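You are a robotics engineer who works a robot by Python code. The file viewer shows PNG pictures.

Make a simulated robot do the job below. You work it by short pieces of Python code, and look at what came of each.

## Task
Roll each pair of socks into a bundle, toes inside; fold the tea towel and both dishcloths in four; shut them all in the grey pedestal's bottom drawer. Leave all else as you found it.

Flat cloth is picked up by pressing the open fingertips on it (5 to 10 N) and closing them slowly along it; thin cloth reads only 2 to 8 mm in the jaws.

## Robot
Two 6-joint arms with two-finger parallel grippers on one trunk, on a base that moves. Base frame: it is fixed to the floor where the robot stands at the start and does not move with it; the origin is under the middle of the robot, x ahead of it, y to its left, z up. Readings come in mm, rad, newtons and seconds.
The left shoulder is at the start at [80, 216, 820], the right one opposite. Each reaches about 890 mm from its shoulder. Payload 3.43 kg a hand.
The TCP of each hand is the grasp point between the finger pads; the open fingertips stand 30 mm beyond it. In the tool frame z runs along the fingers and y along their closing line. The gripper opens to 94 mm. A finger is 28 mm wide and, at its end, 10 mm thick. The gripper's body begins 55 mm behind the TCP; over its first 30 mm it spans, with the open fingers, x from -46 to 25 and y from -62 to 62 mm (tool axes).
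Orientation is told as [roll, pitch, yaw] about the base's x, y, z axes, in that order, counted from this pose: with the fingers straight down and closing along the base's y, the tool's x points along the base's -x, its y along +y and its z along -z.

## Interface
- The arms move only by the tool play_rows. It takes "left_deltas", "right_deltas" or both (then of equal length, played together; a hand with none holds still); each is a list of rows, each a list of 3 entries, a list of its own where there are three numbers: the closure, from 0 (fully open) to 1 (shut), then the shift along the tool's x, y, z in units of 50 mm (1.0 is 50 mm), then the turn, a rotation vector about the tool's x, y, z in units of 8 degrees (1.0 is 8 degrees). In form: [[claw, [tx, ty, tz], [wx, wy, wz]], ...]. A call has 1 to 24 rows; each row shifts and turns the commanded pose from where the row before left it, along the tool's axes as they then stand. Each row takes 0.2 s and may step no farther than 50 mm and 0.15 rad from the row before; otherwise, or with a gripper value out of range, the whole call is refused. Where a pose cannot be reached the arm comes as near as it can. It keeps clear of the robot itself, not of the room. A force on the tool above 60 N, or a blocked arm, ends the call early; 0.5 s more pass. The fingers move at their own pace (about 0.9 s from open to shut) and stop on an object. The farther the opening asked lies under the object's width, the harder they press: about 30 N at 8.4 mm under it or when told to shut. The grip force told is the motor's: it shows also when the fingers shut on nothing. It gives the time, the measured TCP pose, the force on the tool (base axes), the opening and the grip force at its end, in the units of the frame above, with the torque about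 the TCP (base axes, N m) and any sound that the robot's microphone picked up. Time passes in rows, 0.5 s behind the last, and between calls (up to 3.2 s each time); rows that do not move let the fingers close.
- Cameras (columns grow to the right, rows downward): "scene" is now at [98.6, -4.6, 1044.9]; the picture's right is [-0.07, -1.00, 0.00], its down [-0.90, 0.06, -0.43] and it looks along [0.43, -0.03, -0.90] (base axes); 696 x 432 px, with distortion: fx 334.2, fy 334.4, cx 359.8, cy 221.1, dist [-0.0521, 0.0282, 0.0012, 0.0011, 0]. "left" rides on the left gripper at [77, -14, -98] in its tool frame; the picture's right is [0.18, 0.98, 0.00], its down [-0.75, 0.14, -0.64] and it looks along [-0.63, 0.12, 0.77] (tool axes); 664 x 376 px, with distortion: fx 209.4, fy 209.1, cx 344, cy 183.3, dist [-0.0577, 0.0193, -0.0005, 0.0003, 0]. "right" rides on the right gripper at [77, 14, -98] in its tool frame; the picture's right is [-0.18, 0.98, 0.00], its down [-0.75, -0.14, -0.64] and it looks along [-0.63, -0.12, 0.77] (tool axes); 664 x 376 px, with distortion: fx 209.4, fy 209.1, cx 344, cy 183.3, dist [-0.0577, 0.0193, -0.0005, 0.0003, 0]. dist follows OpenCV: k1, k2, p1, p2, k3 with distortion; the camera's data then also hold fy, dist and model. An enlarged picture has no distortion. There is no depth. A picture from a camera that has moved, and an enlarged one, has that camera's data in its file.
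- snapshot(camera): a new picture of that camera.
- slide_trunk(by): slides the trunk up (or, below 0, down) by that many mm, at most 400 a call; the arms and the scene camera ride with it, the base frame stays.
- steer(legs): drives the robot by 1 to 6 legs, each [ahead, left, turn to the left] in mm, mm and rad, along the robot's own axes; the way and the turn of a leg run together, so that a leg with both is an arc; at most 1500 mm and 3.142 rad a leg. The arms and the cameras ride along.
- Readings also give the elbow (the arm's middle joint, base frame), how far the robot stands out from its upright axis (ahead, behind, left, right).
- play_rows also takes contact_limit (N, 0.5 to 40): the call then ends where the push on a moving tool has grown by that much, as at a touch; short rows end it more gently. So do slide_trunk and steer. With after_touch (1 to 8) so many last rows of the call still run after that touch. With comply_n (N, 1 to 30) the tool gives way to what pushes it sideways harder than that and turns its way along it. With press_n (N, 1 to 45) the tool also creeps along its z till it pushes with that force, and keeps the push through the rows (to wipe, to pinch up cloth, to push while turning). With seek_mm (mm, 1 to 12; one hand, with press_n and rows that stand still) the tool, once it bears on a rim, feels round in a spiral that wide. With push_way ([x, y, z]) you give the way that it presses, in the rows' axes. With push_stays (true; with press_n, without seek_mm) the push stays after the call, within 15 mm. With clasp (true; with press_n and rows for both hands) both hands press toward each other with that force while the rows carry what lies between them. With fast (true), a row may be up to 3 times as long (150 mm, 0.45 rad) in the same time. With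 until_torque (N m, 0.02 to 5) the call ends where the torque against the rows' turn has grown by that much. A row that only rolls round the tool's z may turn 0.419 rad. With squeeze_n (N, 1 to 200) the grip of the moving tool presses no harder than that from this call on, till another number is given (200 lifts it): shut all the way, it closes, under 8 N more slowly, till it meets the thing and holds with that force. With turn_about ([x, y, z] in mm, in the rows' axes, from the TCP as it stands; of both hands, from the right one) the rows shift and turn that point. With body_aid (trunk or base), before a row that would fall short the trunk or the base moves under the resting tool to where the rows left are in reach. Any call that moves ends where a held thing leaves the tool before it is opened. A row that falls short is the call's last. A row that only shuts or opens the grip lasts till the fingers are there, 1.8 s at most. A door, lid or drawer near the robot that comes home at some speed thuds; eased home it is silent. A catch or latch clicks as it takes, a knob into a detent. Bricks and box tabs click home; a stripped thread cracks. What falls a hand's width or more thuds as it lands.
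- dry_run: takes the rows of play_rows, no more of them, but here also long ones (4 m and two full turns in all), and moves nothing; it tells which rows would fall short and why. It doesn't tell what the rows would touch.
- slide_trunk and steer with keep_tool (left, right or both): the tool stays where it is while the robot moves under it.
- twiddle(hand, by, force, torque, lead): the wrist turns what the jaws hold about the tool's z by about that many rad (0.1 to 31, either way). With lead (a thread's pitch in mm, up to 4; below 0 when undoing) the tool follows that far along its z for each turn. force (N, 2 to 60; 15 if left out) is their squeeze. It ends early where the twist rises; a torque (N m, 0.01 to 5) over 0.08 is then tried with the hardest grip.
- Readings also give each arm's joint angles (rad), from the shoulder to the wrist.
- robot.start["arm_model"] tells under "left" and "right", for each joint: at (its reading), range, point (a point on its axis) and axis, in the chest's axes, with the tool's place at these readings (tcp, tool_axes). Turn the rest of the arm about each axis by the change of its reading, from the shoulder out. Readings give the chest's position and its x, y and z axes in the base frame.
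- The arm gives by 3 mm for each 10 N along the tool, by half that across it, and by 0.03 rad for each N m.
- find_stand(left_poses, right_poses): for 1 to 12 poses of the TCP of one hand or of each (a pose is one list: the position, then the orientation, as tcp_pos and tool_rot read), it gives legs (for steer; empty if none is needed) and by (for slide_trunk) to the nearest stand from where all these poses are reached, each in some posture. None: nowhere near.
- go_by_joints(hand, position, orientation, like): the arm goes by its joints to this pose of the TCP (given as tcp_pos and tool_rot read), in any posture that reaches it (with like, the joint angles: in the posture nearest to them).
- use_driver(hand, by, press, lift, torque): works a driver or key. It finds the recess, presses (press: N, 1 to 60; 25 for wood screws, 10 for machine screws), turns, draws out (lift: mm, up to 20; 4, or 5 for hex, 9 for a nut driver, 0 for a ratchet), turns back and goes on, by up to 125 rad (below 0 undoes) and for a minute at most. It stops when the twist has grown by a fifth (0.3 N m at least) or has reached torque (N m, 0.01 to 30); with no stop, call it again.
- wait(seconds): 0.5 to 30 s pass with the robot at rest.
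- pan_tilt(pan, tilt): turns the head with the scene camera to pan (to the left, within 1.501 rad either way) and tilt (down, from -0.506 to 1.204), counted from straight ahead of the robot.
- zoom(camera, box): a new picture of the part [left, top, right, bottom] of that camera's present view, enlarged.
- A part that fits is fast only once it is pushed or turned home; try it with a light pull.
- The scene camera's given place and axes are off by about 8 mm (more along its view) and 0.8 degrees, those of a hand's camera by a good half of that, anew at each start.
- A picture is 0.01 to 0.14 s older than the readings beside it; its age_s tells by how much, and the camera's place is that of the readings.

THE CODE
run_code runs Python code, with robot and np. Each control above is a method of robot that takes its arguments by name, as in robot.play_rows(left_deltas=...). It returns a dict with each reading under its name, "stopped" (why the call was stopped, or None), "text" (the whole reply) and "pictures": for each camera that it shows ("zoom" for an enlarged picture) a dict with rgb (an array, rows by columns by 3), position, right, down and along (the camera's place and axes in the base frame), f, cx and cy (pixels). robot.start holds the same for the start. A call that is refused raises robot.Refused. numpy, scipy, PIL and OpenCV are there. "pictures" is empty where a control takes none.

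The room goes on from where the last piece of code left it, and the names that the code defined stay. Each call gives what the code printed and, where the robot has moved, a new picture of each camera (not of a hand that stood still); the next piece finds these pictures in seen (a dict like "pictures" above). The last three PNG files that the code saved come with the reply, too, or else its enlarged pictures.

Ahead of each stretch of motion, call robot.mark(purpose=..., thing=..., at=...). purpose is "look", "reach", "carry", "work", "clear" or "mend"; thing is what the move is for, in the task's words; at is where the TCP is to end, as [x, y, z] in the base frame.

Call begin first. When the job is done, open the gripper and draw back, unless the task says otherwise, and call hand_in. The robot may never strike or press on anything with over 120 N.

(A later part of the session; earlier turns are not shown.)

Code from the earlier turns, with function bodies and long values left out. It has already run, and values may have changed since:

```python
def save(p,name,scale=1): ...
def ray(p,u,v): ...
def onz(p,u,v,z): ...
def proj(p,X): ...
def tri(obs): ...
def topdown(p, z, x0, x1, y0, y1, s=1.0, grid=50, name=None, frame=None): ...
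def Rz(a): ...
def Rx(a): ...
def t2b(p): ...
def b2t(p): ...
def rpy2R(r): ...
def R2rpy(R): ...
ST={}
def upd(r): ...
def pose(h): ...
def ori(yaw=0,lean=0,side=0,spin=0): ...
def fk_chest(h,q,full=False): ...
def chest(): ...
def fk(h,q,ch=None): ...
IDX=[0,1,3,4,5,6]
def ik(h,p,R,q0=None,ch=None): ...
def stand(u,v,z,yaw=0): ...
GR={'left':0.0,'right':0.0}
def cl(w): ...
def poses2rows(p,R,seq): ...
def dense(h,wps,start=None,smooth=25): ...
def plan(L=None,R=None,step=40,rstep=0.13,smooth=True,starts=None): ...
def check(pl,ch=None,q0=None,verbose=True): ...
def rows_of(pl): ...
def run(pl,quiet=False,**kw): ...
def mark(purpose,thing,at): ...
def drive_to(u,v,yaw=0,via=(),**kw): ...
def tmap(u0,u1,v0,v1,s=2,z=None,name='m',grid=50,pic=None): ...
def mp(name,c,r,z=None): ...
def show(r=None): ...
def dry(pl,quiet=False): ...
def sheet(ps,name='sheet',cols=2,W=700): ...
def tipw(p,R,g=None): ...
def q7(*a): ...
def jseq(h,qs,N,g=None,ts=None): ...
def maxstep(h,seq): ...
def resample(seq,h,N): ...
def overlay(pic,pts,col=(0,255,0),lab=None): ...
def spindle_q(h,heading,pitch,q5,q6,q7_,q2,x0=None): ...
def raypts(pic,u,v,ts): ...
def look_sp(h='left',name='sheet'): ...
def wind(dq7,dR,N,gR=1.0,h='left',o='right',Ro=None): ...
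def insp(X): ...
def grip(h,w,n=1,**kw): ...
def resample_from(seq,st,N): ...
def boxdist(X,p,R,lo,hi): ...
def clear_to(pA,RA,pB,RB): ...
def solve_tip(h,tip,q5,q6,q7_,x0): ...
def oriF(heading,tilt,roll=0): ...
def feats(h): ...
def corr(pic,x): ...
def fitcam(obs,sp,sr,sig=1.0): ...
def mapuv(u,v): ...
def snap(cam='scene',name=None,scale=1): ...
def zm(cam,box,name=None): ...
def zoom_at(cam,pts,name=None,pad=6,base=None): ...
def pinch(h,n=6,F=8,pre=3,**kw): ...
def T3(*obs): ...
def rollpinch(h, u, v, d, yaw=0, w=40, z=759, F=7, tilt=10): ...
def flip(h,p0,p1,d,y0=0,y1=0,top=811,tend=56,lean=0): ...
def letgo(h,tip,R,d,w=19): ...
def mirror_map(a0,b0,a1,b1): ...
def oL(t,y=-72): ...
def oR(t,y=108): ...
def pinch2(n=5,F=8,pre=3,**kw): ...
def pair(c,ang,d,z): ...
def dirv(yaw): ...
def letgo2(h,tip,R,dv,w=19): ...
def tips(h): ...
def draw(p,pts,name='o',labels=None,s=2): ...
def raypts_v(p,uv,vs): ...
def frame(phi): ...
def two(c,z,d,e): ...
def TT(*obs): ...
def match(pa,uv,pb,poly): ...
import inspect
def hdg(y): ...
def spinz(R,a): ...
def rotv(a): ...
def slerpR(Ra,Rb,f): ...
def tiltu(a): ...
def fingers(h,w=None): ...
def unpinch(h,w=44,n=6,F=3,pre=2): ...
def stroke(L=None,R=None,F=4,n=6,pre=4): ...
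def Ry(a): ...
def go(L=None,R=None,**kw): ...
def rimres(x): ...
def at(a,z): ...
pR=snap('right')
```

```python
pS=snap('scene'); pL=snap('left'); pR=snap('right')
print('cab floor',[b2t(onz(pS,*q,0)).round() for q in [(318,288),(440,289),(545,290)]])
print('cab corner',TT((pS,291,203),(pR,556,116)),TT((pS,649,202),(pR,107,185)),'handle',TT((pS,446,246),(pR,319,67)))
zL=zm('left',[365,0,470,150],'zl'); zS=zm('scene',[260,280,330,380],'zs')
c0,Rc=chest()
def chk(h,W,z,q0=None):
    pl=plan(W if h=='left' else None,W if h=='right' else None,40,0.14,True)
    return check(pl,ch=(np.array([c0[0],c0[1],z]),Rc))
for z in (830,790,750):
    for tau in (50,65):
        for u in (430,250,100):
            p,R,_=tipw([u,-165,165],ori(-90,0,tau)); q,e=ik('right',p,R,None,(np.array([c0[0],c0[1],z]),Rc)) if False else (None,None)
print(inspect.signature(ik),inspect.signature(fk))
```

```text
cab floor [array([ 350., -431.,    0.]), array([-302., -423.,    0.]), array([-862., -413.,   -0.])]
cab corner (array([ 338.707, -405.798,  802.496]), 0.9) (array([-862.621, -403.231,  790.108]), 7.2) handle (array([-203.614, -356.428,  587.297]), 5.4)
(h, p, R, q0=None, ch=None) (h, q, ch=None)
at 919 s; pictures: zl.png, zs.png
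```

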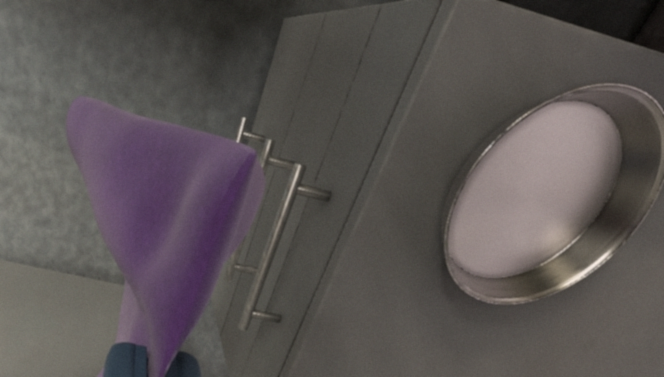

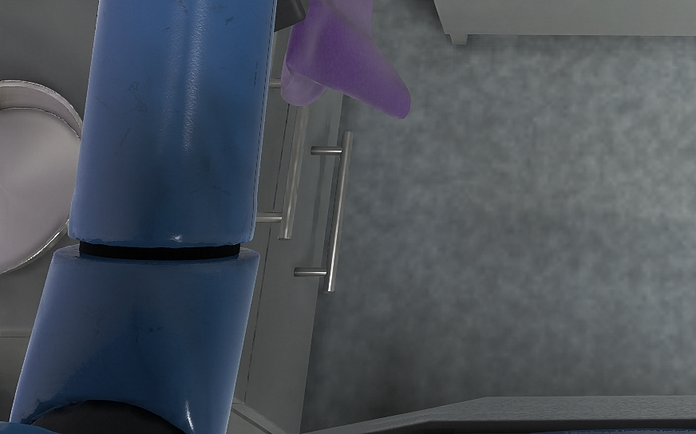

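```python
E=TT((zS,331,290),(zL,244,118)); print('bottom bar near end',E)
print('mid bar near end',TT((zS,285,239),(zL,269,139)))
zb=E[0][2]
print([b2t(onz(zS,*q,zb)).round(1) for q in [(331,290),(349,132),(294,272),(311,150)]])
print('floor edge',[b2t(onz(zS,*q,0)).round() for q in [(303,420),(345,100)]])
qR=np.array(ST['right_joint angles']); print(qR)
for z in (830,790,750):
    for tau in (50,65):
        out=[]
        for u in (430,250,100):
            p,R,_=tipw([u,-160,zb],ori(-90,0,tau)); q,e=ik('right',p,R,qR,(np.array([c0[0],c0[1],z]),Rc)); out.append((np.round(np.array(q)[IDX],2).tolist(),round(float(e),1)))
        print(z,tau,out)
```

```text
bottom bar near end (array([426.401, -87.424, 161.823]), 0.0)
mid bar near end (array([426.527, -85.783, 369.228]), 1.6)
[array([426.4, -87.4, 161.8]), array([ 426.4, -253. ,  161.8]), array([ 467.1, -105.3,  161.8]), array([ 465.6, -233.1,  161.8])]
floor edge [array([476.,  12.,   0.]), array([ 471., -346.,   -0.])]
[ 0.127 -0.489  0.     2.286  0.091 -1.18  -0.143]
830 50 [([-0.76, 0.72, 0.22, 1.16, -0.48, -0.11], 72.6), ([-0.43, 0.63, 0.22, 1.2, -0.81, -0.42], 9.6), ([-0.09, 0.4, 0.63, 0.98, -1.16, -0.38], 0.0)]
830 65 [([-0.73, 0.67, 0.22, 1.59, -0.54, -0.5], 86.9), ([-0.38, 0.57, 0.22, 1.49, -0.89, -0.66], 33.2), ([-0.03, 0.54, 0.22, 1.28, -1.17, -0.76], 18.3)]
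790 50 [([-0.75, 0.76, 0.22, 1.13, -0.55, -0.07], 48.4), ([-0.42, 0.46, 0.67, 1.0, -0.97, -0.1], 0.0), ([-0.09, 0.29, 0.95, 0.92, -1.28, -0.2], 0.0)]
790 65 [([-0.71, 0.7, 0.22, 1.57, -0.59, -0.46], 62.3), ([-0.36, 0.61, 0.22, 1.46, -0.98, -0.63], 9.3), ([-0.02, 0.44, 0.49, 1.23, -1.3, -0.58], 0.0)]
750 50 [([-0.73, 0.81, 0.22, 1.09, -0.62, -0.03], 26.0), ([-0.42, 0.37, 0.95, 0.91, -1.09, 0.08], 0.0), ([-0.09, 0.23, 1.16, 0.89, -1.38, -0.07], 0.0)]
750 65 [([-0.7, 0.74, 0.22, 1.54, -0.66, -0.43], 38.9), ([-0.35, 0.43, 0.67, 1.3, -1.07, -0.32], 0.0), ([-0.02, 0.3, 0.88, 1.17, -1.39, -0.34], 0.0)]
at 919 s; pictures: none, as the robot has not moved
```

```python
Bar=np.array([426.4,-152,162.]); Rh=ori(-90,30,58); zh=Rh[:,2]; print(zh,Rh[:,1])
for u in (440,300,100):
    p,R,_=tipw(Bar+18*zh+[u-440,0,0],Rh); q,e=ik('right',p,R,qR,(np.array([c0[0],c0[1],684]),Rc)); print(u,np.round(np.array(q)[IDX],2),round(float(e),1))
mark('reach','bottom drawer handle',list(Bar))
r=upd(robot.slide_trunk(by=-370)); print(r['stopped'],tips('left'),tips('right'),chest()[0])
dz=390
pre=Bar-50*zh+[0,0,dz+5]
WL=[tipw([285,-140,660],ori(-60,8,-10),1.0),tipw([282,-180,770],ori(-28,14,-28),1.0),tipw([280,-215,480+dz],ori(0,0,-46),1.0)]
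WR=[tipw([-10,-80,575],ori(-90,34,22),cl(28)),tipw([190,-110,560],ori(-90,32,44),cl(28)),tipw(pre,Rh,cl(28))]
pl=plan(WL,WR,36,0.13,True); t=dry(pl,True); print(t); check(pl)
```

```text
[ 0.734 -0.5   -0.459] [0.53  0.    0.848]
440 [-0.9   0.48  0.83  0.27 -0.22  0.97] 0.0
300 [-0.68  0.13  1.34  0.59 -0.47  0.59] 0.0
100 [-0.16 -0.11  1.61  1.   -0.87  0.04] 0.0
None [ 288.115 -101.192  552.1  ] [-142.83   -53.847  581.536] [  90.253  344.61  1073.6  ]
left hand would fall short: row 5 (row 5: joint 5 at its end (1 is at the shoulder); short by 13.0 mm and 0.052 rad; another posture of the arm reaches the last pose; with body_aid the robot looks for a place from which the rows are in reach)
left 16 rows; max err 3.8 at 4 min [-0.09  0.07  1.92 -0.07 -2.01  0.18] max [-0.02  0.37  2.41  0.09 -1.95  1.6 ] end [-0.09  0.37  2.41 -0.07 -1.98  1.6 ]
right 16 rows; max err 0.0 at 5 min [-0.89 -0.47  1.32  0.11 -1.19 -0.04] max [ 0.05  0.23  2.27  0.24 -0.47  1.1 ] end [-0.89  0.23  1.32  0.15 -0.47  1.1 ]
at 924 s; pictures: scene, right, left
```

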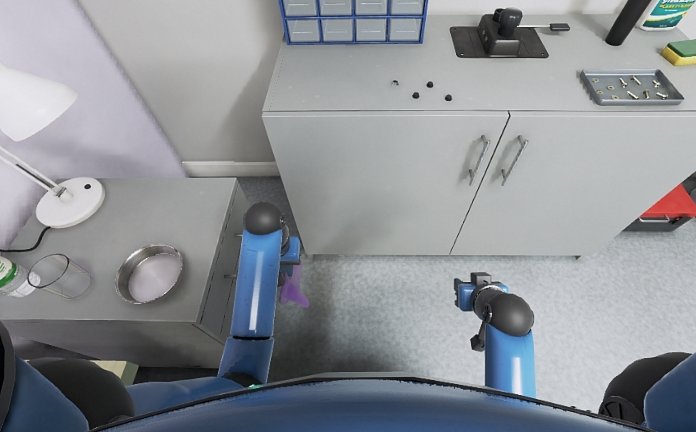

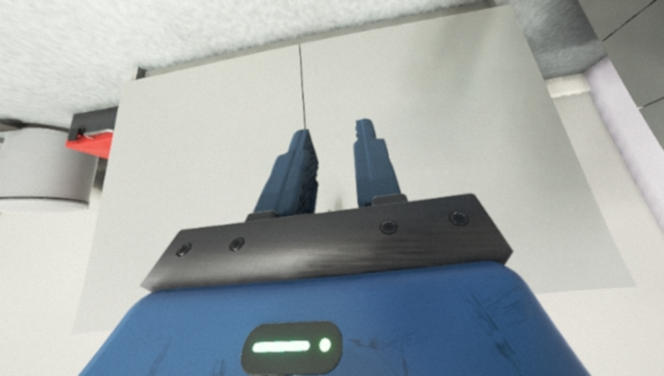

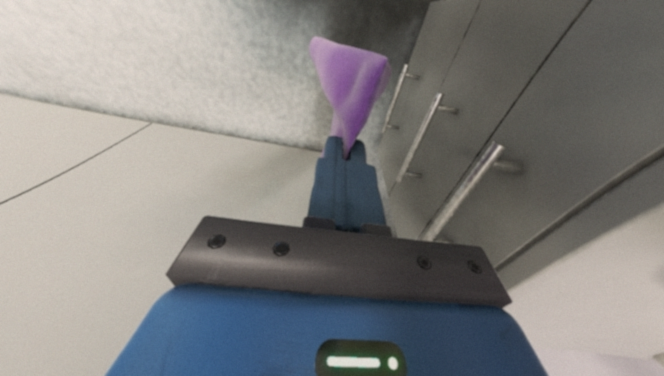

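```python
pre=Bar-82*zh+[0,0,dz]
WL=[tipw([285,-150,655],ori(-60,14,-14),1.0),tipw([282,-190,765],ori(-28,18,-33),1.0),tipw([280,-220,475+dz],ori(0,0,-50),1.0)]
WR=[tipw([-20,-80,578],ori(-90,34,22),cl(28)),tipw([170,-100,575],ori(-90,32,44),cl(28)),tipw(pre,Rh,cl(28))]
r=go(WL,WR,step=36,rstep=0.13,quiet=True)
r=upd(robot.slide_trunk(by=-390)); show(r); print(r['stopped'],tips('left'),tips('right'))
pR=snap('right','r',2)
```

```text
| right hand out of reach, approached as far as the arm can: row 1 (row 1: the arm would meet the robot's body; short by 58.0 mm and 0.0 rad)
left p [ 280.  -197.   552.2] z [ 0.   -0.76 -0.64] y [ 0.    0.64 -0.76] F [-0.4  1.1  0.8] w 3.3 g 13.7 q [-0.1   0.31  2.42 -0.07 -1.86  1.61]
right p [344.6 -94.7 271.3] z [ 0.73 -0.5  -0.46] y [ 0.53 -0.    0.85] F [-0.4  1.2  0.1] w 29.8 g 0.0 q [-0.88  0.15  1.47  0.14 -0.53  1.11]
t 932.7 chest [ 90. 345. 741.] hd -1.562
None [ 279.992 -219.952  532.878] [ 366.655 -109.65   257.472]
at 933 s; pictures: scene, right, left, r.png
```

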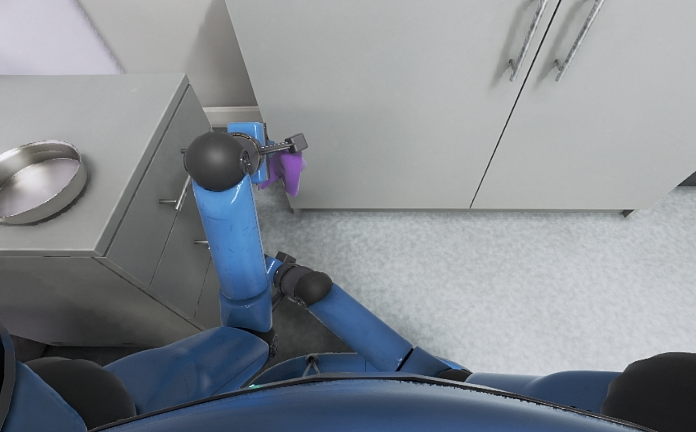

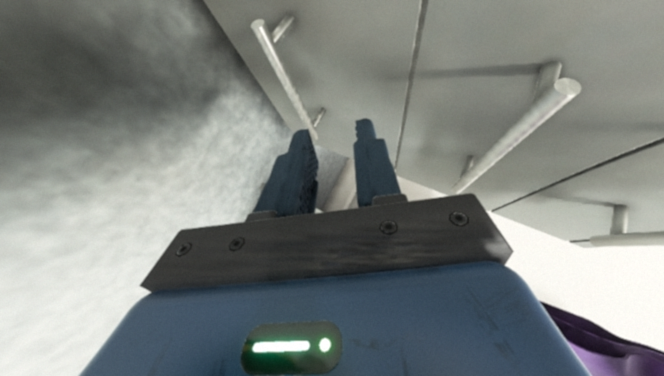

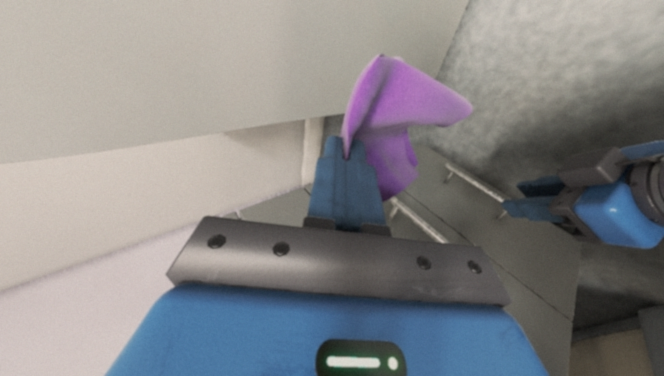

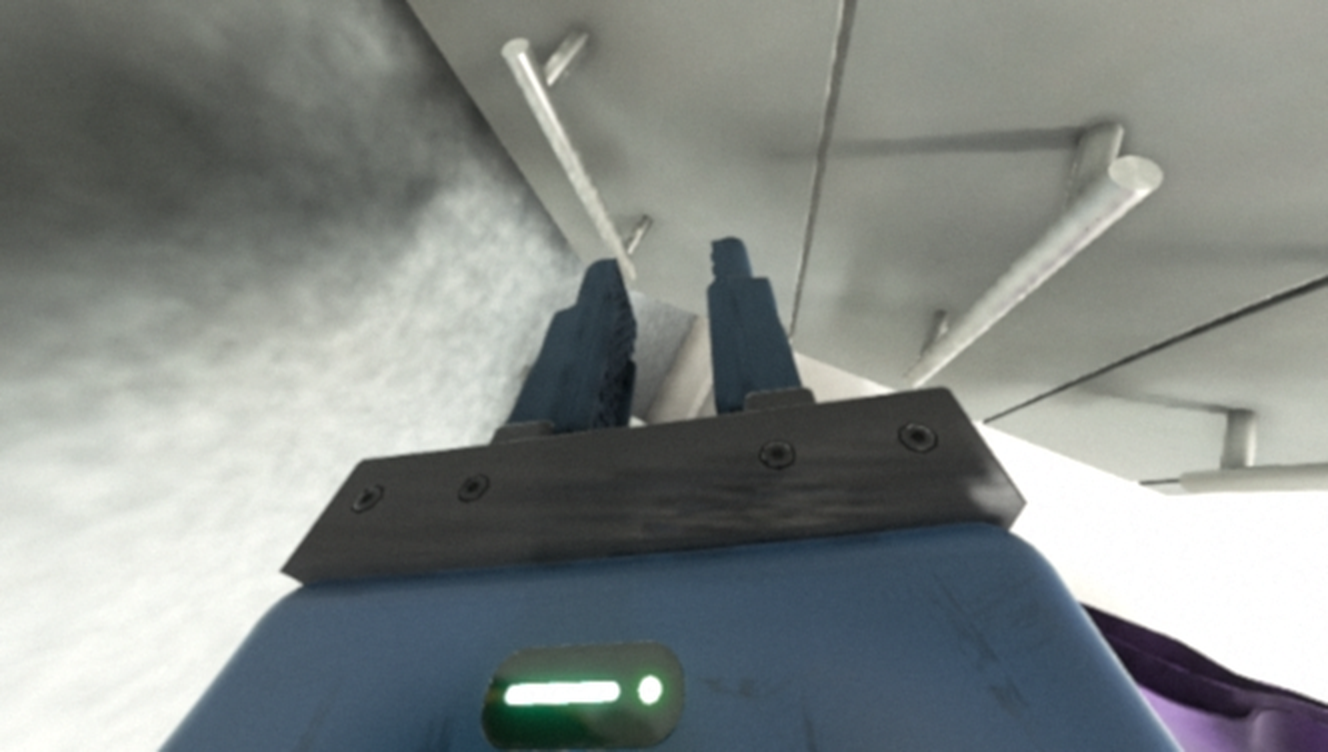

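```python
print('elbows',b2t(ST['right_elbow']),b2t(ST['left_elbow']),ST['stands out'],ST['trunk travel left (down, up)'])
zR=zm('right',[235,5,345,150],'zr')
print('bar end',TT((pR,257.5,22.5),(zS,331,290)),TT((pR,257.5,22.5),(zL,244,118)))
print('gap line',[b2t(onz(pR,*q,295)).round() for q in [(425,0),(396,168)]])
for v,lean,tau in [(-150,30,58),(-130,30,48),(-130,38,48),(-135,40,40),(-130,20,45)]:
    Rh=ori(-90,lean,tau); zh=Rh[:,2]; t=np.array([426.4,v,162])+18*zh
    W=[tipw(t-40*zh,Rh,cl(28)),tipw(t,Rh,cl(28))]
    a=dry(plan(None,W,30,0.14,False),True)
    W2=W+[tipw(t+[-330,0,0],Rh,cl(28))]
    b=dry(plan(None,W2,45,0.14,False),True)
    print(v,lean,tau,'|',a[:150],'|',b[:230])
```

```text
elbows [-54.798 207.157 388.   ] [293.3   120.436 408.   ] [570.0, 410.0, 370.0, 370.0] [-73.0, 767.0]
bar end (array([427.926, -85.454, 161.56 ]), 2.5) (array([428.296, -85.739, 160.511]), 2.5)
gap line [array([395., -36., 295.]), array([ 393., -177.,  295.])]
-150 30 58 | right hand would fall short: row 5 (row 5: the arm is stretched; short by 24.0 mm and 0.0 rad; no clear posture reaches the last pose from here; it do | right hand would fall short: row 3, 5, 6, 7, 8, 9, 10, 11 (row 3: the arm is stretched; short by 8.0 mm and 0.0 rad; the last pose is in reach with the trunk moved by 50.0 mm; with body_aid the robot looks for a place from which t
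-130 30 48 | every row is in reach | right hand would fall short: row 6, 7, 8, 9, 10, 11 (row 6: the arm would meet the robot's body; short by 41.0 mm and 0.0 rad; the last pose is in reach with the trunk moved by 50.0 mm; with body_aid the robot looks for a place fr
-130 38 48 | right hand would fall short: row 3, 4 (row 3: the arm would meet the robot's body; short by 13.0 mm and 0.035 rad; no clear posture reaches the last p | right hand would fall short: row 2, 3, 6, 7, 8, 9, 10, 11 (row 2: the arm would meet the robot's body; short by 16.0 mm and 0.035 rad; the last pose is in reach with the trunk moved by 100.0 mm; with body_aid the robot looks for a
-135 40 40 | right hand would fall short: row 3, 4 (row 3: the arm would meet the robot's body; short by 25.0 mm and 0.087 rad; no clear posture reaches the last p | right hand would fall short: row 2, 3, 7, 8, 9, 10, 11 (row 2: the arm would meet the robot's body; short by 17.0 mm and 0.07 rad; the last pose is in reach with the trunk moved by 100.0 mm; with body_aid the robot looks for a pla
-130 20 45 | every row is in reach | every row is in reach
at 933 s; pictures: scene, zr.png
```

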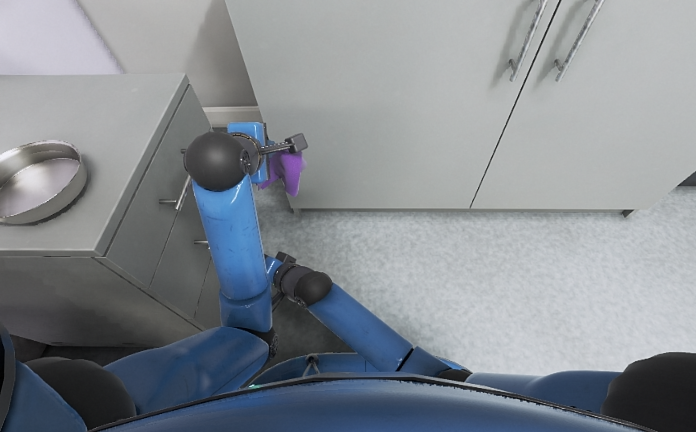

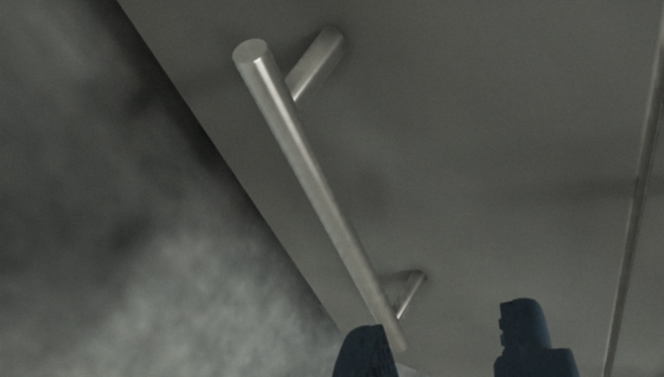

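```python
def onu(p,px,py,u):
    o,d=ray(p,px,py); o=b2t(o); d=b2t(d); return o+d*(u-o[0])/d[0]
print('drawer top',[onu(pR,*q,466).round() for q in [(425,0),(396,168)]],'bottom',[onu(pR,*q,466).round() for q in [(203,0),(285,128)]])
Rh=ori(-90,20,45); zh=Rh[:,2]; Bar=np.array([427.3,-134,161.3]); th_=Bar+17*zh
W=[tipw(th_-55*zh,Rh,cl(28)),tipw(th_-25*zh,Rh,cl(28)),tipw(th_,Rh,cl(28))]
r=go(None,W,step=16,rstep=0.1)
zR=zm('right',[250,30,420,200],'zr')
```

```text
drawer top [array([466., -78., 279.]), array([ 466., -348.,  278.])] bottom [array([466., -98.,  48.]), array([ 466., -349.,   26.])]
left p [ 279.9 -197.   551.7] z [ 0.   -0.76 -0.64] y [ 0.    0.64 -0.76] F [-0.4  1.2  0.7] w 3.3 g 13.1 q [-0.1   0.31  2.42 -0.07 -1.86  1.61]
right p [ 418.6 -130.3  169.8] z [ 0.67 -0.35 -0.66] y [0.7  0.   0.71] F [ 0.1 -0.6  1.1] w 29.8 g 0.0 q [-0.89  0.64  0.49  0.45 -0.32  0.68]
t 935.2 chest [ 90. 345. 741.] hd -1.562
at 935 s; pictures: scene, right, zr.png
```

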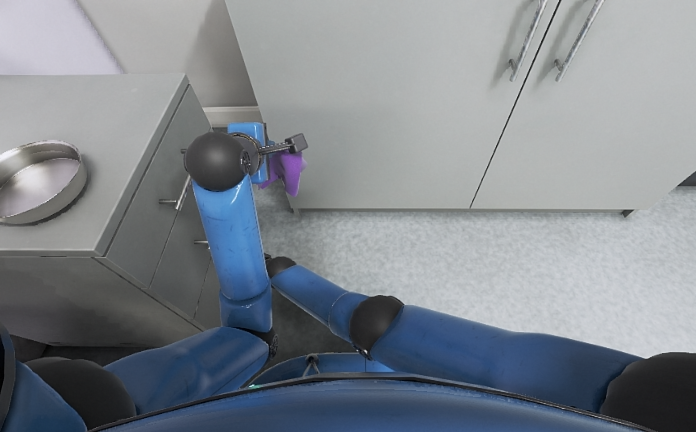

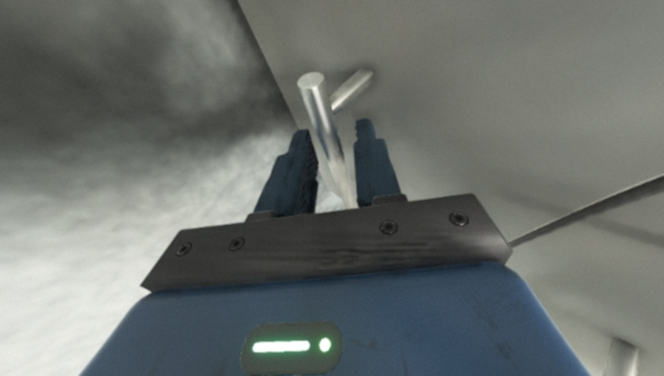

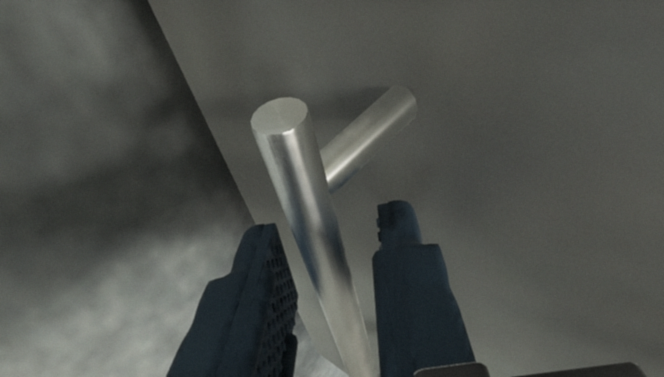

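```python
grip('right',0); print(b2t(ST['right_ft_force']))
def pull(h,steps,dirn,**kw):
    Rm=pose(h)[1]; g=float(GR[h]); d=Rm.T@np.array(dirn,float)/50
    rows=[[g,[float(x*s) for x in d],[0,0,0]] for s in steps]
    r=upd(robot.play_rows(**{h+'_deltas':rows},**kw)); print(r['stopped'],tips(h).round(1),'F',b2t(ST[h+'_ft_force']).round(1),'w',ST[h+'_grip_width']); 
    for line in r['text'].split('\n'):
        if 'sound' in line.lower() or 'heard' in line.lower(): print(line)
    return r
mark('work','bottom drawer, pull open',[190,-130,170])
r=pull('right',[3,5,8,12,16,20,22,22,22,22,22,22,18,12],[-1,0,0],comply_n=8)
print(r['text'][:900])
```

```text
right w 11.8 g 30.1
[ 4.793 -4.938  0.7  ]
None [ 213.5 -138.1  149.6] F [0.3 6.9 1.1] w 11.8
t: 939.8
left_tcp_pos: [310.6, -143.6, 551.7]
left_tool_rot: [-0.871, -0.002, 0.18]
left_ft_force: [-0.4, 1.5, -0.5]
left_wrist_torque: [-0.34, -0.17, 0.05]
left_grip_width: 3.3
left_finger_force: 13.3
left_joint angles: [-0.096, 0.311, 0.0, 2.417, -0.07, -1.857, 1.606]
left_elbow: [267.0, 172.0, 408.0]
right_tcp_pos: [213.2, -91.4, 169.5]
right_tool_rot: [0.82, -0.23, -1.644]
right_ft_force: [-0.9, 6.8, 1.1]
right_wrist_torque: [-0.23, -0.3, 0.76]
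right_grip_width: 11.8
right_finger_force: 30.0
right_joint angles: [-0.503, 0.061, 0.0, 1.384, 0.625, -0.801, 0.372]
right_elbow: [-132.0, 191.0, 382.0]
right joints allow a turn about the tool's z of: [2.618, -3.316]
trunk travel left (down, up): [-73.0, 767.0]
robot x, y, heading: [22.5, 353.7, -1.382]
stands out: [570.0, 410.0, 370.0, 370.0]
chest position: [27.0, 355.2, 741.4]
chest axes: [[0.1881, -0.9822, 0.0], [0.9822, 0.1881, 0.0], [0
at 940 s; pictures: scene, right
```

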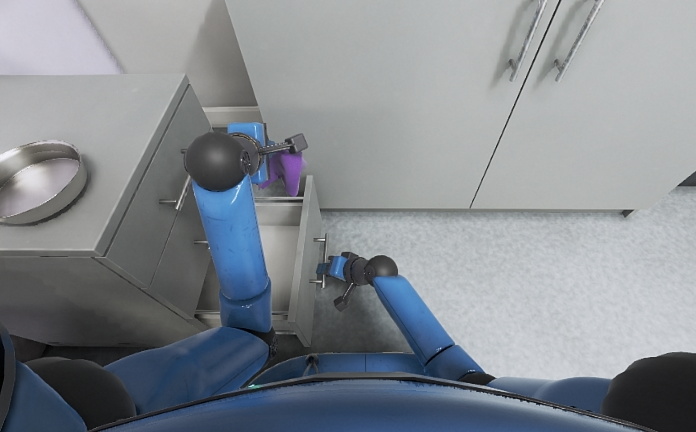

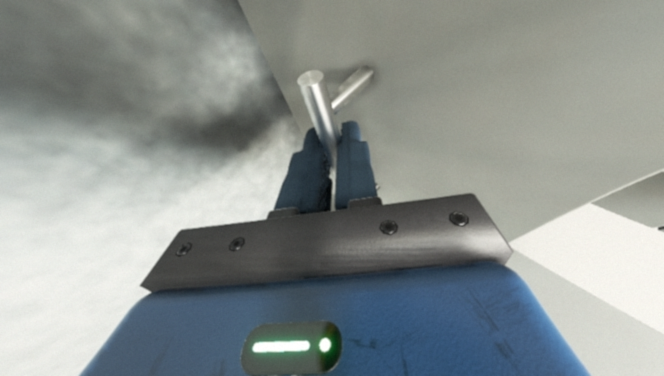

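```python
r=pull('right',[15,15,15,15,15,15,12,8],[-1,0.025,0],comply_n=8,contact_limit=14)
pS=snap('scene'); zS=zm('scene',[180,165,380,365],'zs')
```

```text
stopped in row 8 (right hand): the force on the tool changed by as much as was asked; the commanded pose now lies on the row's line, as far along as the tool got [ 111.8 -137.   149.6] F [ 1.8 -0.1  0.9] w 11.8
at 945 s; pictures: scene, right, zs.png
```

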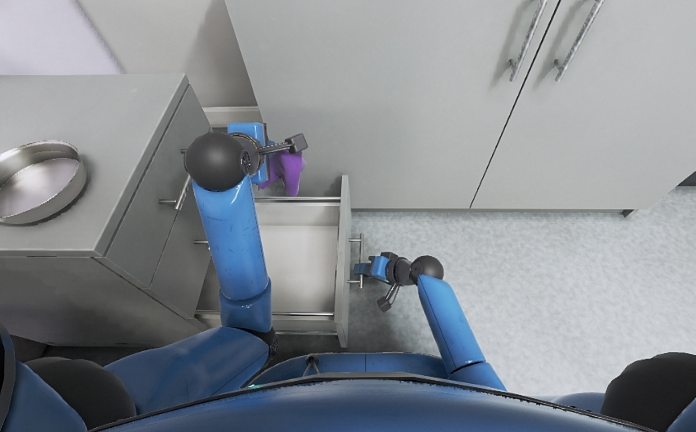

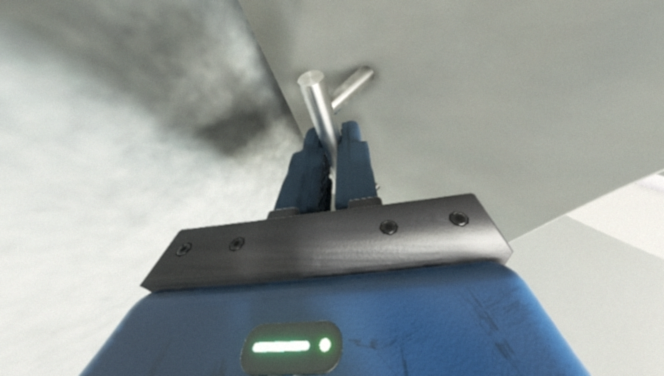

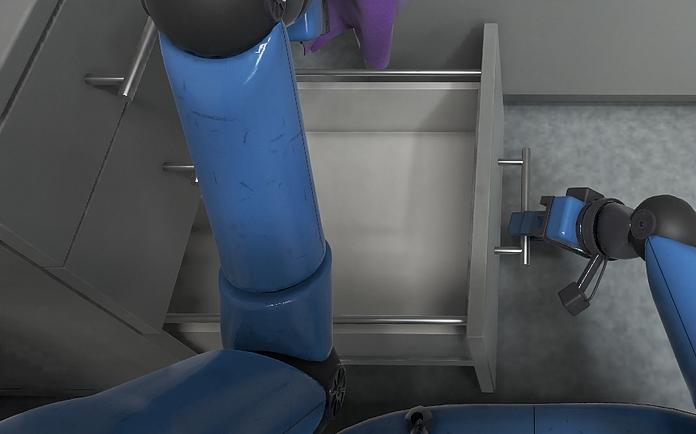

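```python
tR=tips('right'); Rh=pose('right')[1]; zh=Rh[:,2]
mark('clear','bottom drawer handle',[-60,-90,420])
r=go(None,[tipw(tR+[0,0,0.2],Rh,cl(22)),tipw(tR-3*zh,Rh,cl(28)),tipw(tR-20*zh,Rh,cl(28)),tipw(tR-50*zh,Rh,cl(28))],step=25,smooth=False,quiet=True)
r=go(None,[tipw([30,-130,290],ori(-90,26,38),cl(28)),tipw([-10,-150,400],ori(-90,34,28),cl(28))],step=32,quiet=True)
pS=snap('scene'); zS=zm('scene',[180,165,380,365],'zs'); pR=snap('right','r',2)
for nm,q in [('front top far outer',(497,24)),('front top far inner',(485,24)),('front top near outer',(494,391)),('front top near inner',(481,391))]:
    print(nm,b2t(onz(zS,*q,278)).round())
for nm,q in [('far rail',(481,73)),('far side top',(479,85)),('far floor',(476,131)),('near rail',(467,321)),('near side top',(466,329)),('near side bottom',(474,364))]:
    print(nm,[onu(zS,*q,u).round() for u in (156,158)])
```

```text
front top far outer [ 140. -367.  278.]
front top far inner [ 156. -368.  278.]
front top near outer [132.  93. 278.]
front top near inner [144.  93. 278.]
far rail [array([ 156., -270.,  300.]), array([ 158., -286.,  279.])]
far side top [array([ 156., -239.,  319.]), array([ 158., -254.,  298.])]
far floor [array([ 156., -169.,  329.]), array([ 158., -182.,  308.])]
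near rail [array([156.,  42., 329.]), array([158.,  36., 309.])]
near side top [array([156.,  52., 335.]), array([158.,  45., 315.])]
near side bottom [array([156.,  57., 234.]), array([158.,  50., 210.])]
at 949 s; pictures: scene, right, zs.png, r.png
```

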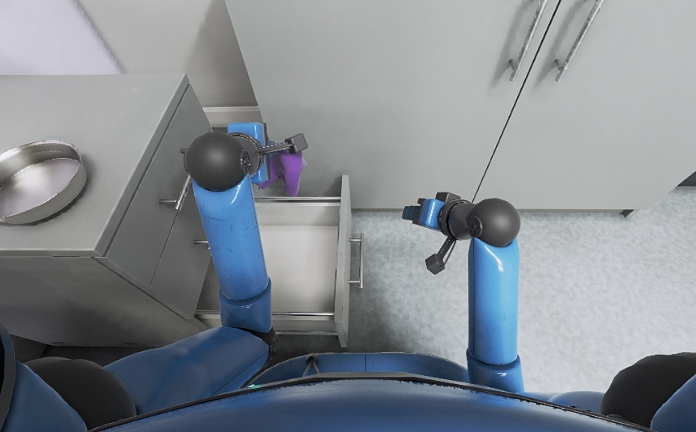

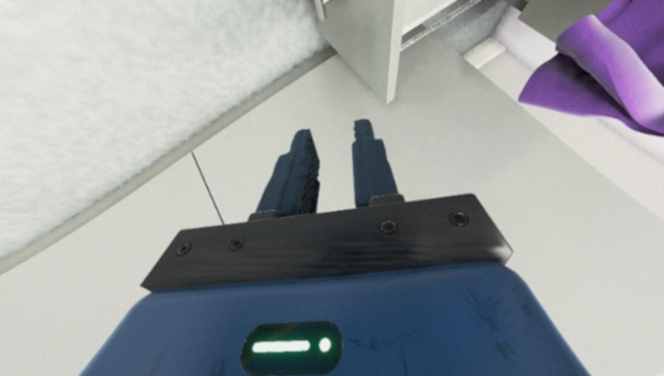

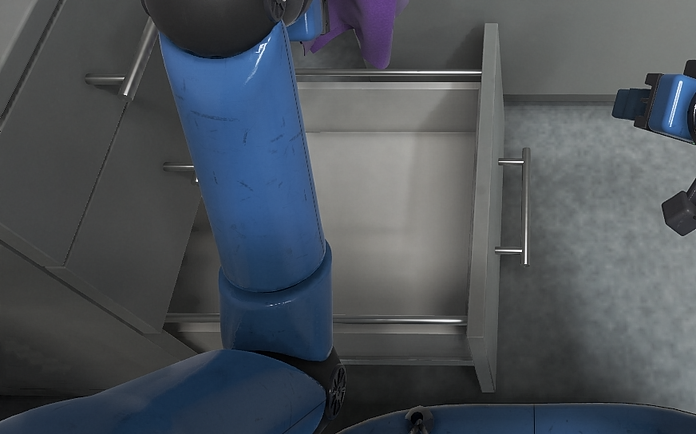

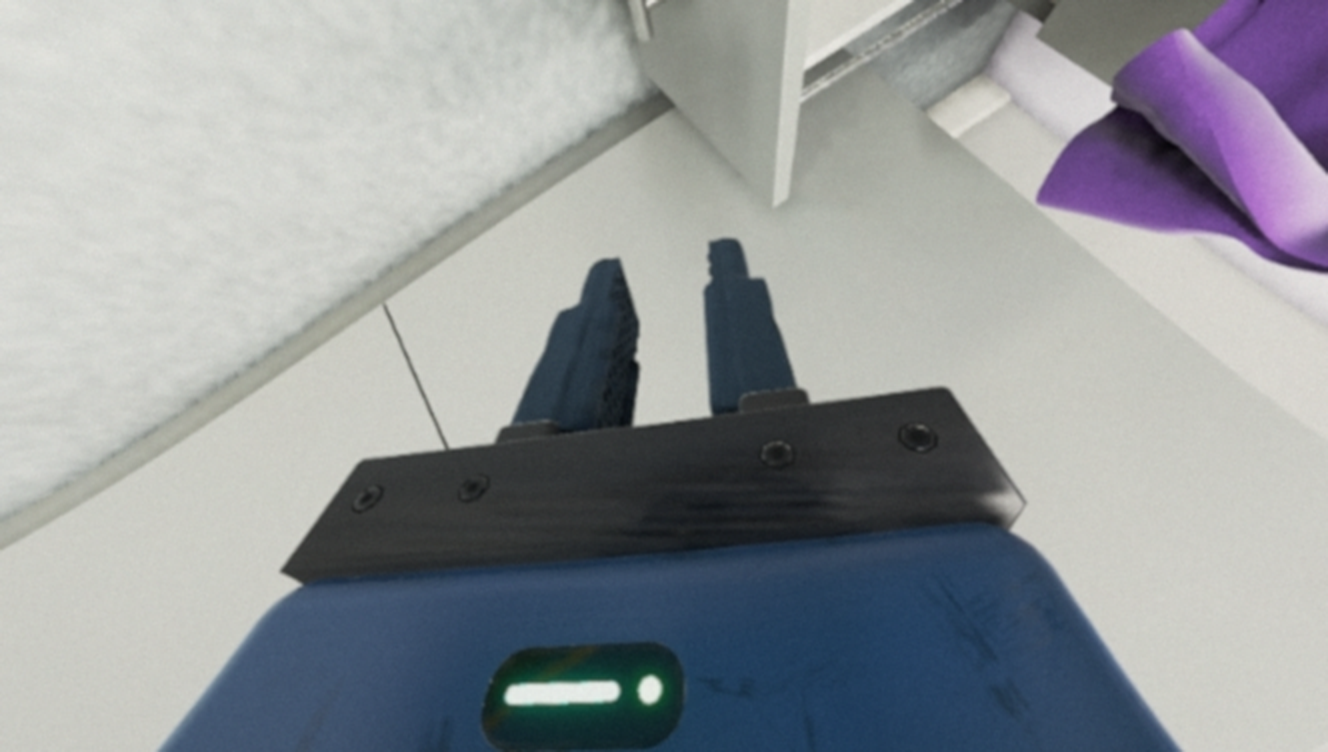

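```python
print('cam',b2t(pS['position']))
zR=zm('right',[305,0,500,115],'zr')
print('far top outer',TT((zS,497,24),(pR,386.5,103.5)),'inner',TT((zS,485,24),(pR,394.5,100)))
print('rail',TT((zS,481,73),(pR,401,48.5)),'side top',TT((zS,479,85),(pR,402.5,32)))
draw(zS,[[139,38,278],[139,38,40],[157,38,278],[139,-372,278],[466,38,278],[466,38,40],[466,38,600],[100,-87,162],[100,-253,162]],'o',s=2)
```

```text
cam [ 91.805 252.681 986.549]
far top outer (array([ 138.785, -371.788,  275.314]), 2.1) inner (array([ 153.811, -368.321,  280.222]), 2.7)
rail (array([ 162.062, -280.468,  273.158]), 9.2) side top (array([ 164.154, -259.656,  271.48 ]), 11.9)
at 949 s; pictures: zr.png, o.png
```

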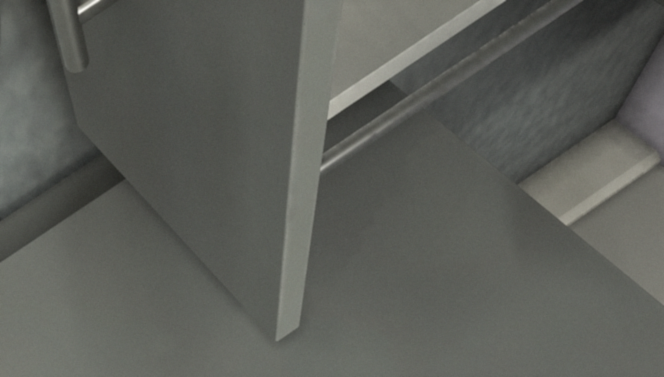

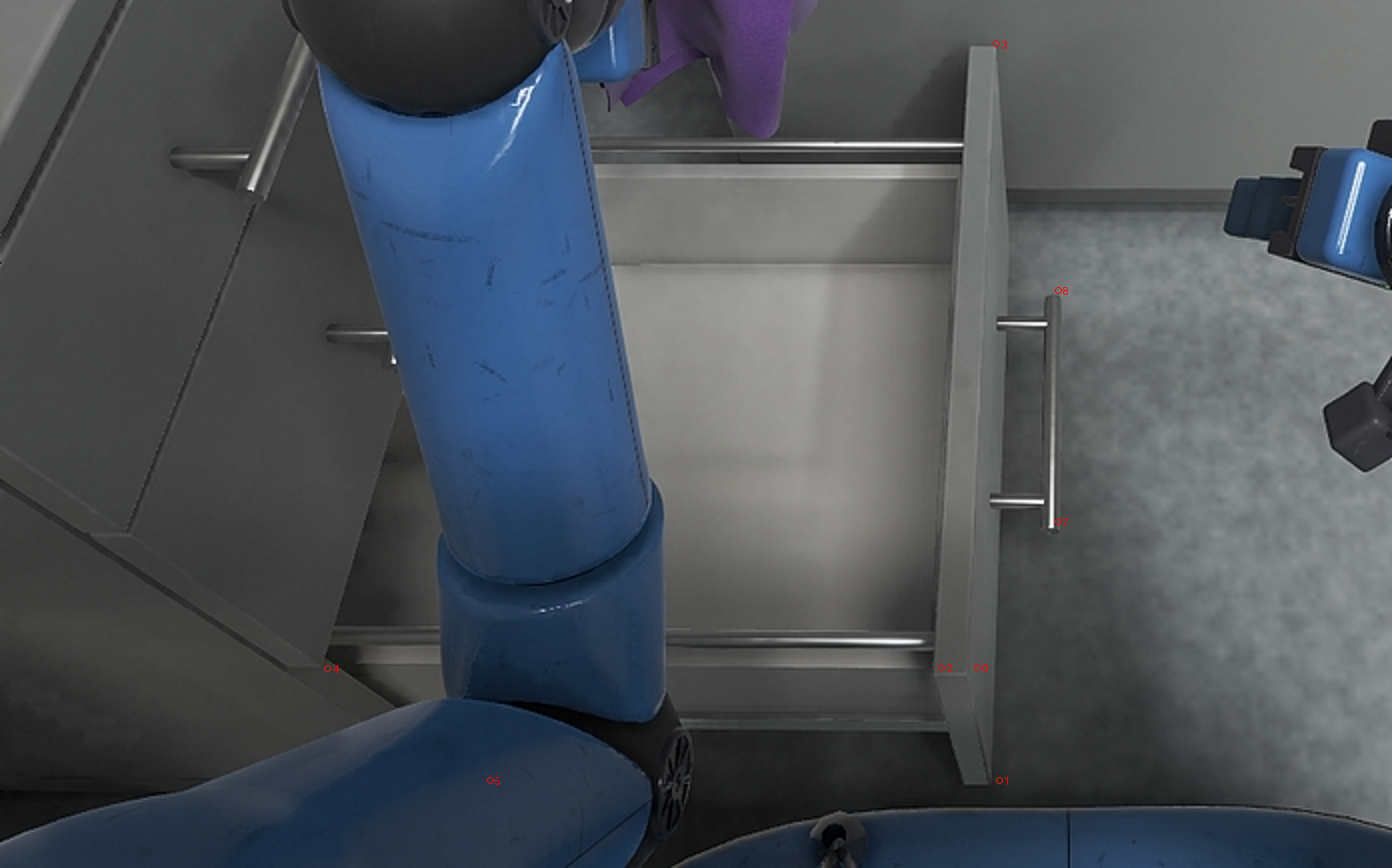

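```python
vc_=-165.5
def sym(qa,qb):
    f=lambda z:(b2t(onz(zS,*qa,z))[1]+b2t(onz(zS,*qb,z))[1])/2-vc_
    from scipy.optimize import brentq
    z=brentq(f,0,400); return round(z),b2t(onz(zS,*qa,z)).round(),b2t(onz(zS,*qb,z)).round()
print('front',sym((490,23),(476,337)))
print('rail',sym((400,73),(400,321)))
print('side outer',sym((400,82),(400,334)),'side inner',sym((400,89),(400,326)))
def onv(p,px,py,v):
    o,d=ray(p,px,py); o=b2t(o); d=b2t(d); return o+d*(v-o[1])/d[1]
for v in (-325,-330,-335,-340): print(v,onv(zS,400,132,v).round(),onv(zS,475,132,v).round())
print('base front',[b2t(onz(pS,360,352,z)).round() for z in (100,200,280)])
```

```text
front (275, array([ 149., -372.,  275.]), array([152.,  41., 275.]))
rail (215, array([ 275., -336.,  215.]), array([241.,   5., 215.]))
side outer (187, array([ 280., -342.,  187.]), array([245.,  11., 187.])) side inner (184, array([ 279., -332.,  184.]), array([246.,   1., 184.]))
-325 [ 295. -325.   83.] [ 182. -325.   82.]
-330 [ 296. -330.   76.] [ 182. -330.   74.]
-335 [ 298. -335.   68.] [ 183. -335.   66.]
-340 [ 300. -340.   60.] [ 184. -340.   59.]
base front [array([108.,  66., 100.]), array([106.,  87., 200.]), array([105., 104., 280.])]
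at 949 s; pictures: none, as the robot has not moved
```

```python
ZD=73
WL=[tipw([290,-235,440],ori(-25,16,-26),1.0),tipw([310,-245,350],ori(-60,16,0),1.0),tipw([355,-248,270],ori(-86,9,24),1.0),tipw([418,-248,215],ori(-90,8,35),1.0)]
pl=plan(WL,None,30,0.13,True); t=dry(pl,True); print(t); check(pl)
W2=[tipw([425,-248,186],ori(-90,8,35),1.0),tipw([400,-248,160],ori(-90,8,32),1.0),tipw([360,-248,122],ori(-90,8,27),1.0),tipw([325,-248,96],ori(-90,8,23),1.0),tipw([312,-248,87],ori(-90,8,22),1.0),tipw([395,-248,87],ori(-90,8,42),1.0)]
check(plan(WL+W2,None,30,0.13,True))
if 'short' not in t:
    mark('carry','purple dishcloth, folded',[375,-245,110])
    r=go(WL,None,step=30,rstep=0.13)
    pS=snap('scene'); zS=zm('scene',[170,170,330,300],'zs')
```

```text
every row is in reach
left 18 rows; max err 0.0 at 17 min [-0.1   0.32  1.29 -0.61 -1.97 -0.01] max [-0.05  0.4   2.36 -0.07 -1.53  1.51] end [-0.05  0.36  1.29 -0.61 -1.53 -0.01]
left 26 rows; max err 0.5 at 25 min [-0.17  0.32  0.22 -0.89 -1.97 -0.01] max [-0.05  0.69  2.35 -0.07 -1.06  1.51] end [-0.15  0.69  0.22 -0.89 -1.06  0.6 ]
left p [ 400.7 -243.4  239.3] z [ 0.57 -0.14 -0.81] y [0.82 0.   0.58] F [ 3.9 -0.1  0.7] w 3.3 g 14.1 q [-0.06  0.36  1.3  -0.61 -1.52 -0.01]
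right p [ -21.7 -132.1  421.6] z [ 0.39 -0.56 -0.73] y [ 0.88 -0.    0.47] F [-0.6  1.   0.1] w 27.8 g 0.1 q [-0.08 -0.03  2.37  0.34 -1.65  0.39]
t 953.1 chest [ 90. 345. 741.] hd -1.562
at 953 s; pictures: scene, left, zs.png
```

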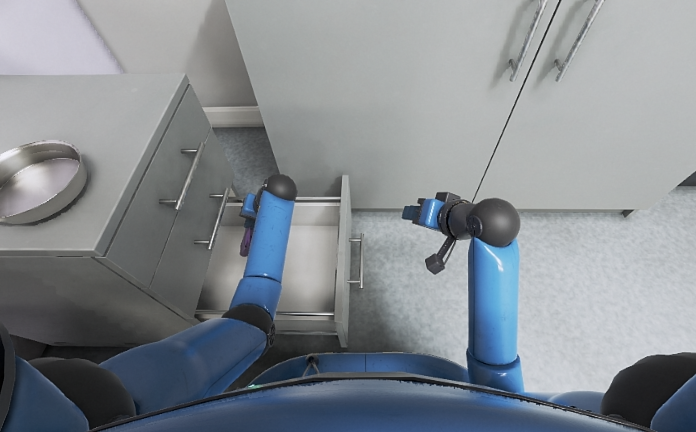

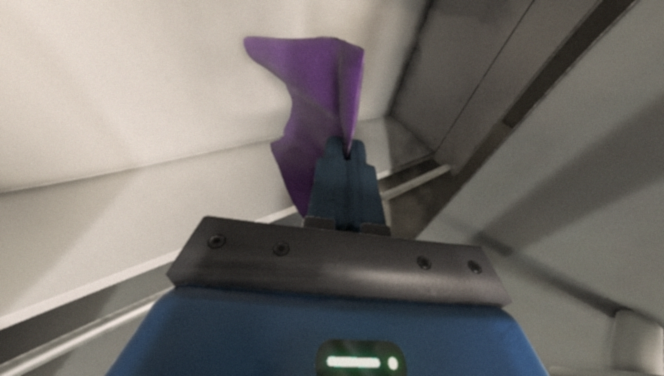

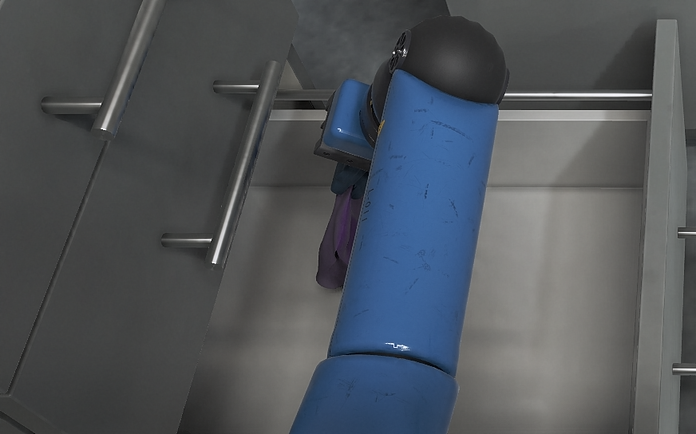

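```python
pL=snap('left'); zL=zm('left',[220,15,400,225],'zl')
t=tips('left')
def onsph(p,px,py,c,rad):
    o,d=ray(p,px,py); o=b2t(o); d=b2t(d); d/=np.linalg.norm(d); b=(c-o)@d; h=rad**2-(np.linalg.norm(c-o)**2-b*b)
    return o+d*(b+np.sqrt(max(h,0)))
for q in [(245,42),(273,143),(291,100)]: print(q,[ (onsph(pL,*q,t,R_)-t).round() for R_ in (110,125)])
print('spine end',(onsph(pL,361,48,t,66)-t).round())
```

```text
(245, 42) [array([-32.,  40., -97.]), array([ -27.,   34., -117.])]
(273, 143) [array([-18., -54., -94.]), array([ -14.,  -65., -106.])]
(291, 100) [array([   9.,  -17., -108.]), array([  15.,  -24., -122.])]
spine end [ 15.  59. -24.]
at 956 s; pictures: zl.png
```

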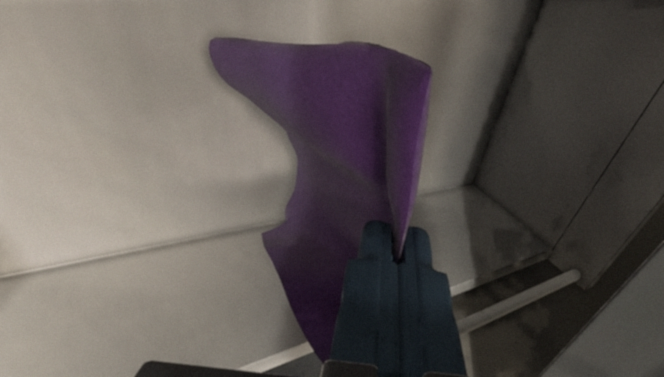

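```python
W=[tipw([436,-226,203],ori(-90,8,38),1.0),tipw([430,-229,188],ori(-90,8,38),1.0),tipw([408,-240,184],ori(-90,8,37),1.0),tipw([386,-248,176],ori(-90,8,35),1.0),tipw([360,-248,152],ori(-90,8,31),1.0)]
r=go(W,None,step=12,rstep=0.1)
zL=zm('left',[200,10,420,225],'zl')
```

```text
left p [ 344.3 -243.7  177.9] z [ 0.51 -0.14 -0.85] y [ 0.86 -0.    0.51] F [ 3.  -0.3 -0.6] w 3.3 g 13.6 q [-0.15  0.4   1.07 -0.56 -1.42  0.17]
right p [ -21.7 -132.1  421.7] z [ 0.39 -0.56 -0.73] y [ 0.88 -0.    0.47] F [-0.7  0.9  0. ] w 27.8 g 0.0 q [-0.08 -0.03  2.37  0.34 -1.65  0.39]
t 958.3 chest [ 90. 345. 741.] hd -1.562
at 958 s; pictures: scene, left, zl.png
```

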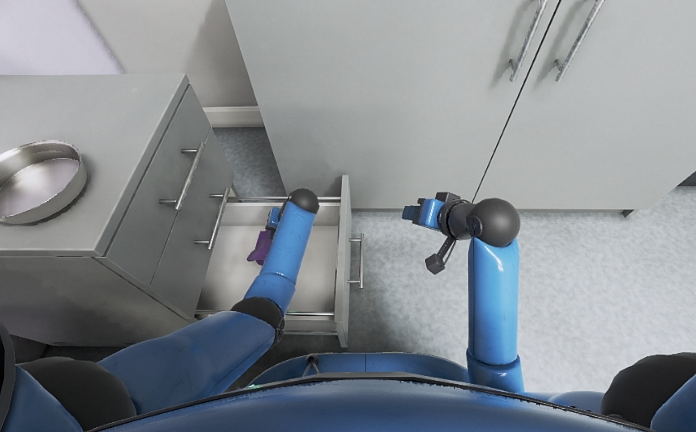

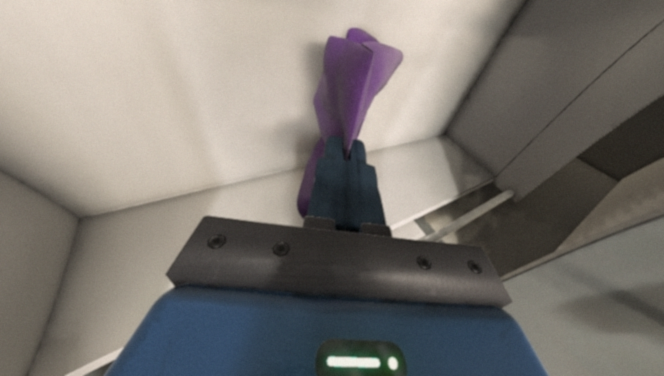

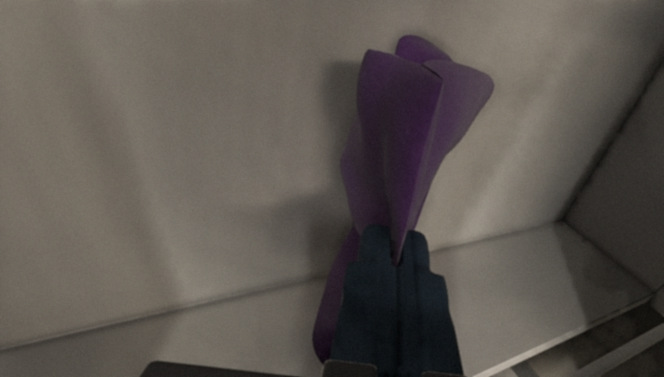

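```python
print('back corner',b2t(onz(zL,565,222,73)).round(),b2t(onz(zL,662,65,73)).round(),'side',b2t(onz(zL,0,350,73)).round()); pL=snap('left'); print('front corner',b2t(onz(pL,79,218,73)).round())
W=[tipw([332,-248,122],ori(-90,7,25),1.0),tipw([305,-248,97],ori(-90,6,20),1.0),tipw([294,-248,86],ori(-90,5,18),1.0)]
r=go(W,None,step=14,rstep=0.1)
zL=zm('left',[250,10,520,225],'zl'); zS=zm('scene',[190,195,330,300],'zs')
```

```text
back corner [ 641. -340.   73.] [ 635. -194.   73.] side [ 195. -332.   73.]
front corner [ 171. -331.   73.]
left p [ 284.9 -246.3  115. ] z [ 0.31 -0.09 -0.95] y [ 0.95 -0.    0.31] F [ 1.9 -1.7  0.1] w 3.3 g 14.1 q [-0.18  0.52  0.72 -0.34 -1.23  0.27]
right p [ -21.7 -132.   421.8] z [ 0.39 -0.56 -0.73] y [ 0.88 -0.    0.47] F [-0.6  0.9  0.1] w 27.8 g 0.1 q [-0.08 -0.03  2.37  0.34 -1.65  0.39]
t 960.1 chest [ 90. 345. 741.] hd -1.562
at 960 s; pictures: scene, left, zl.png, zs.png
```

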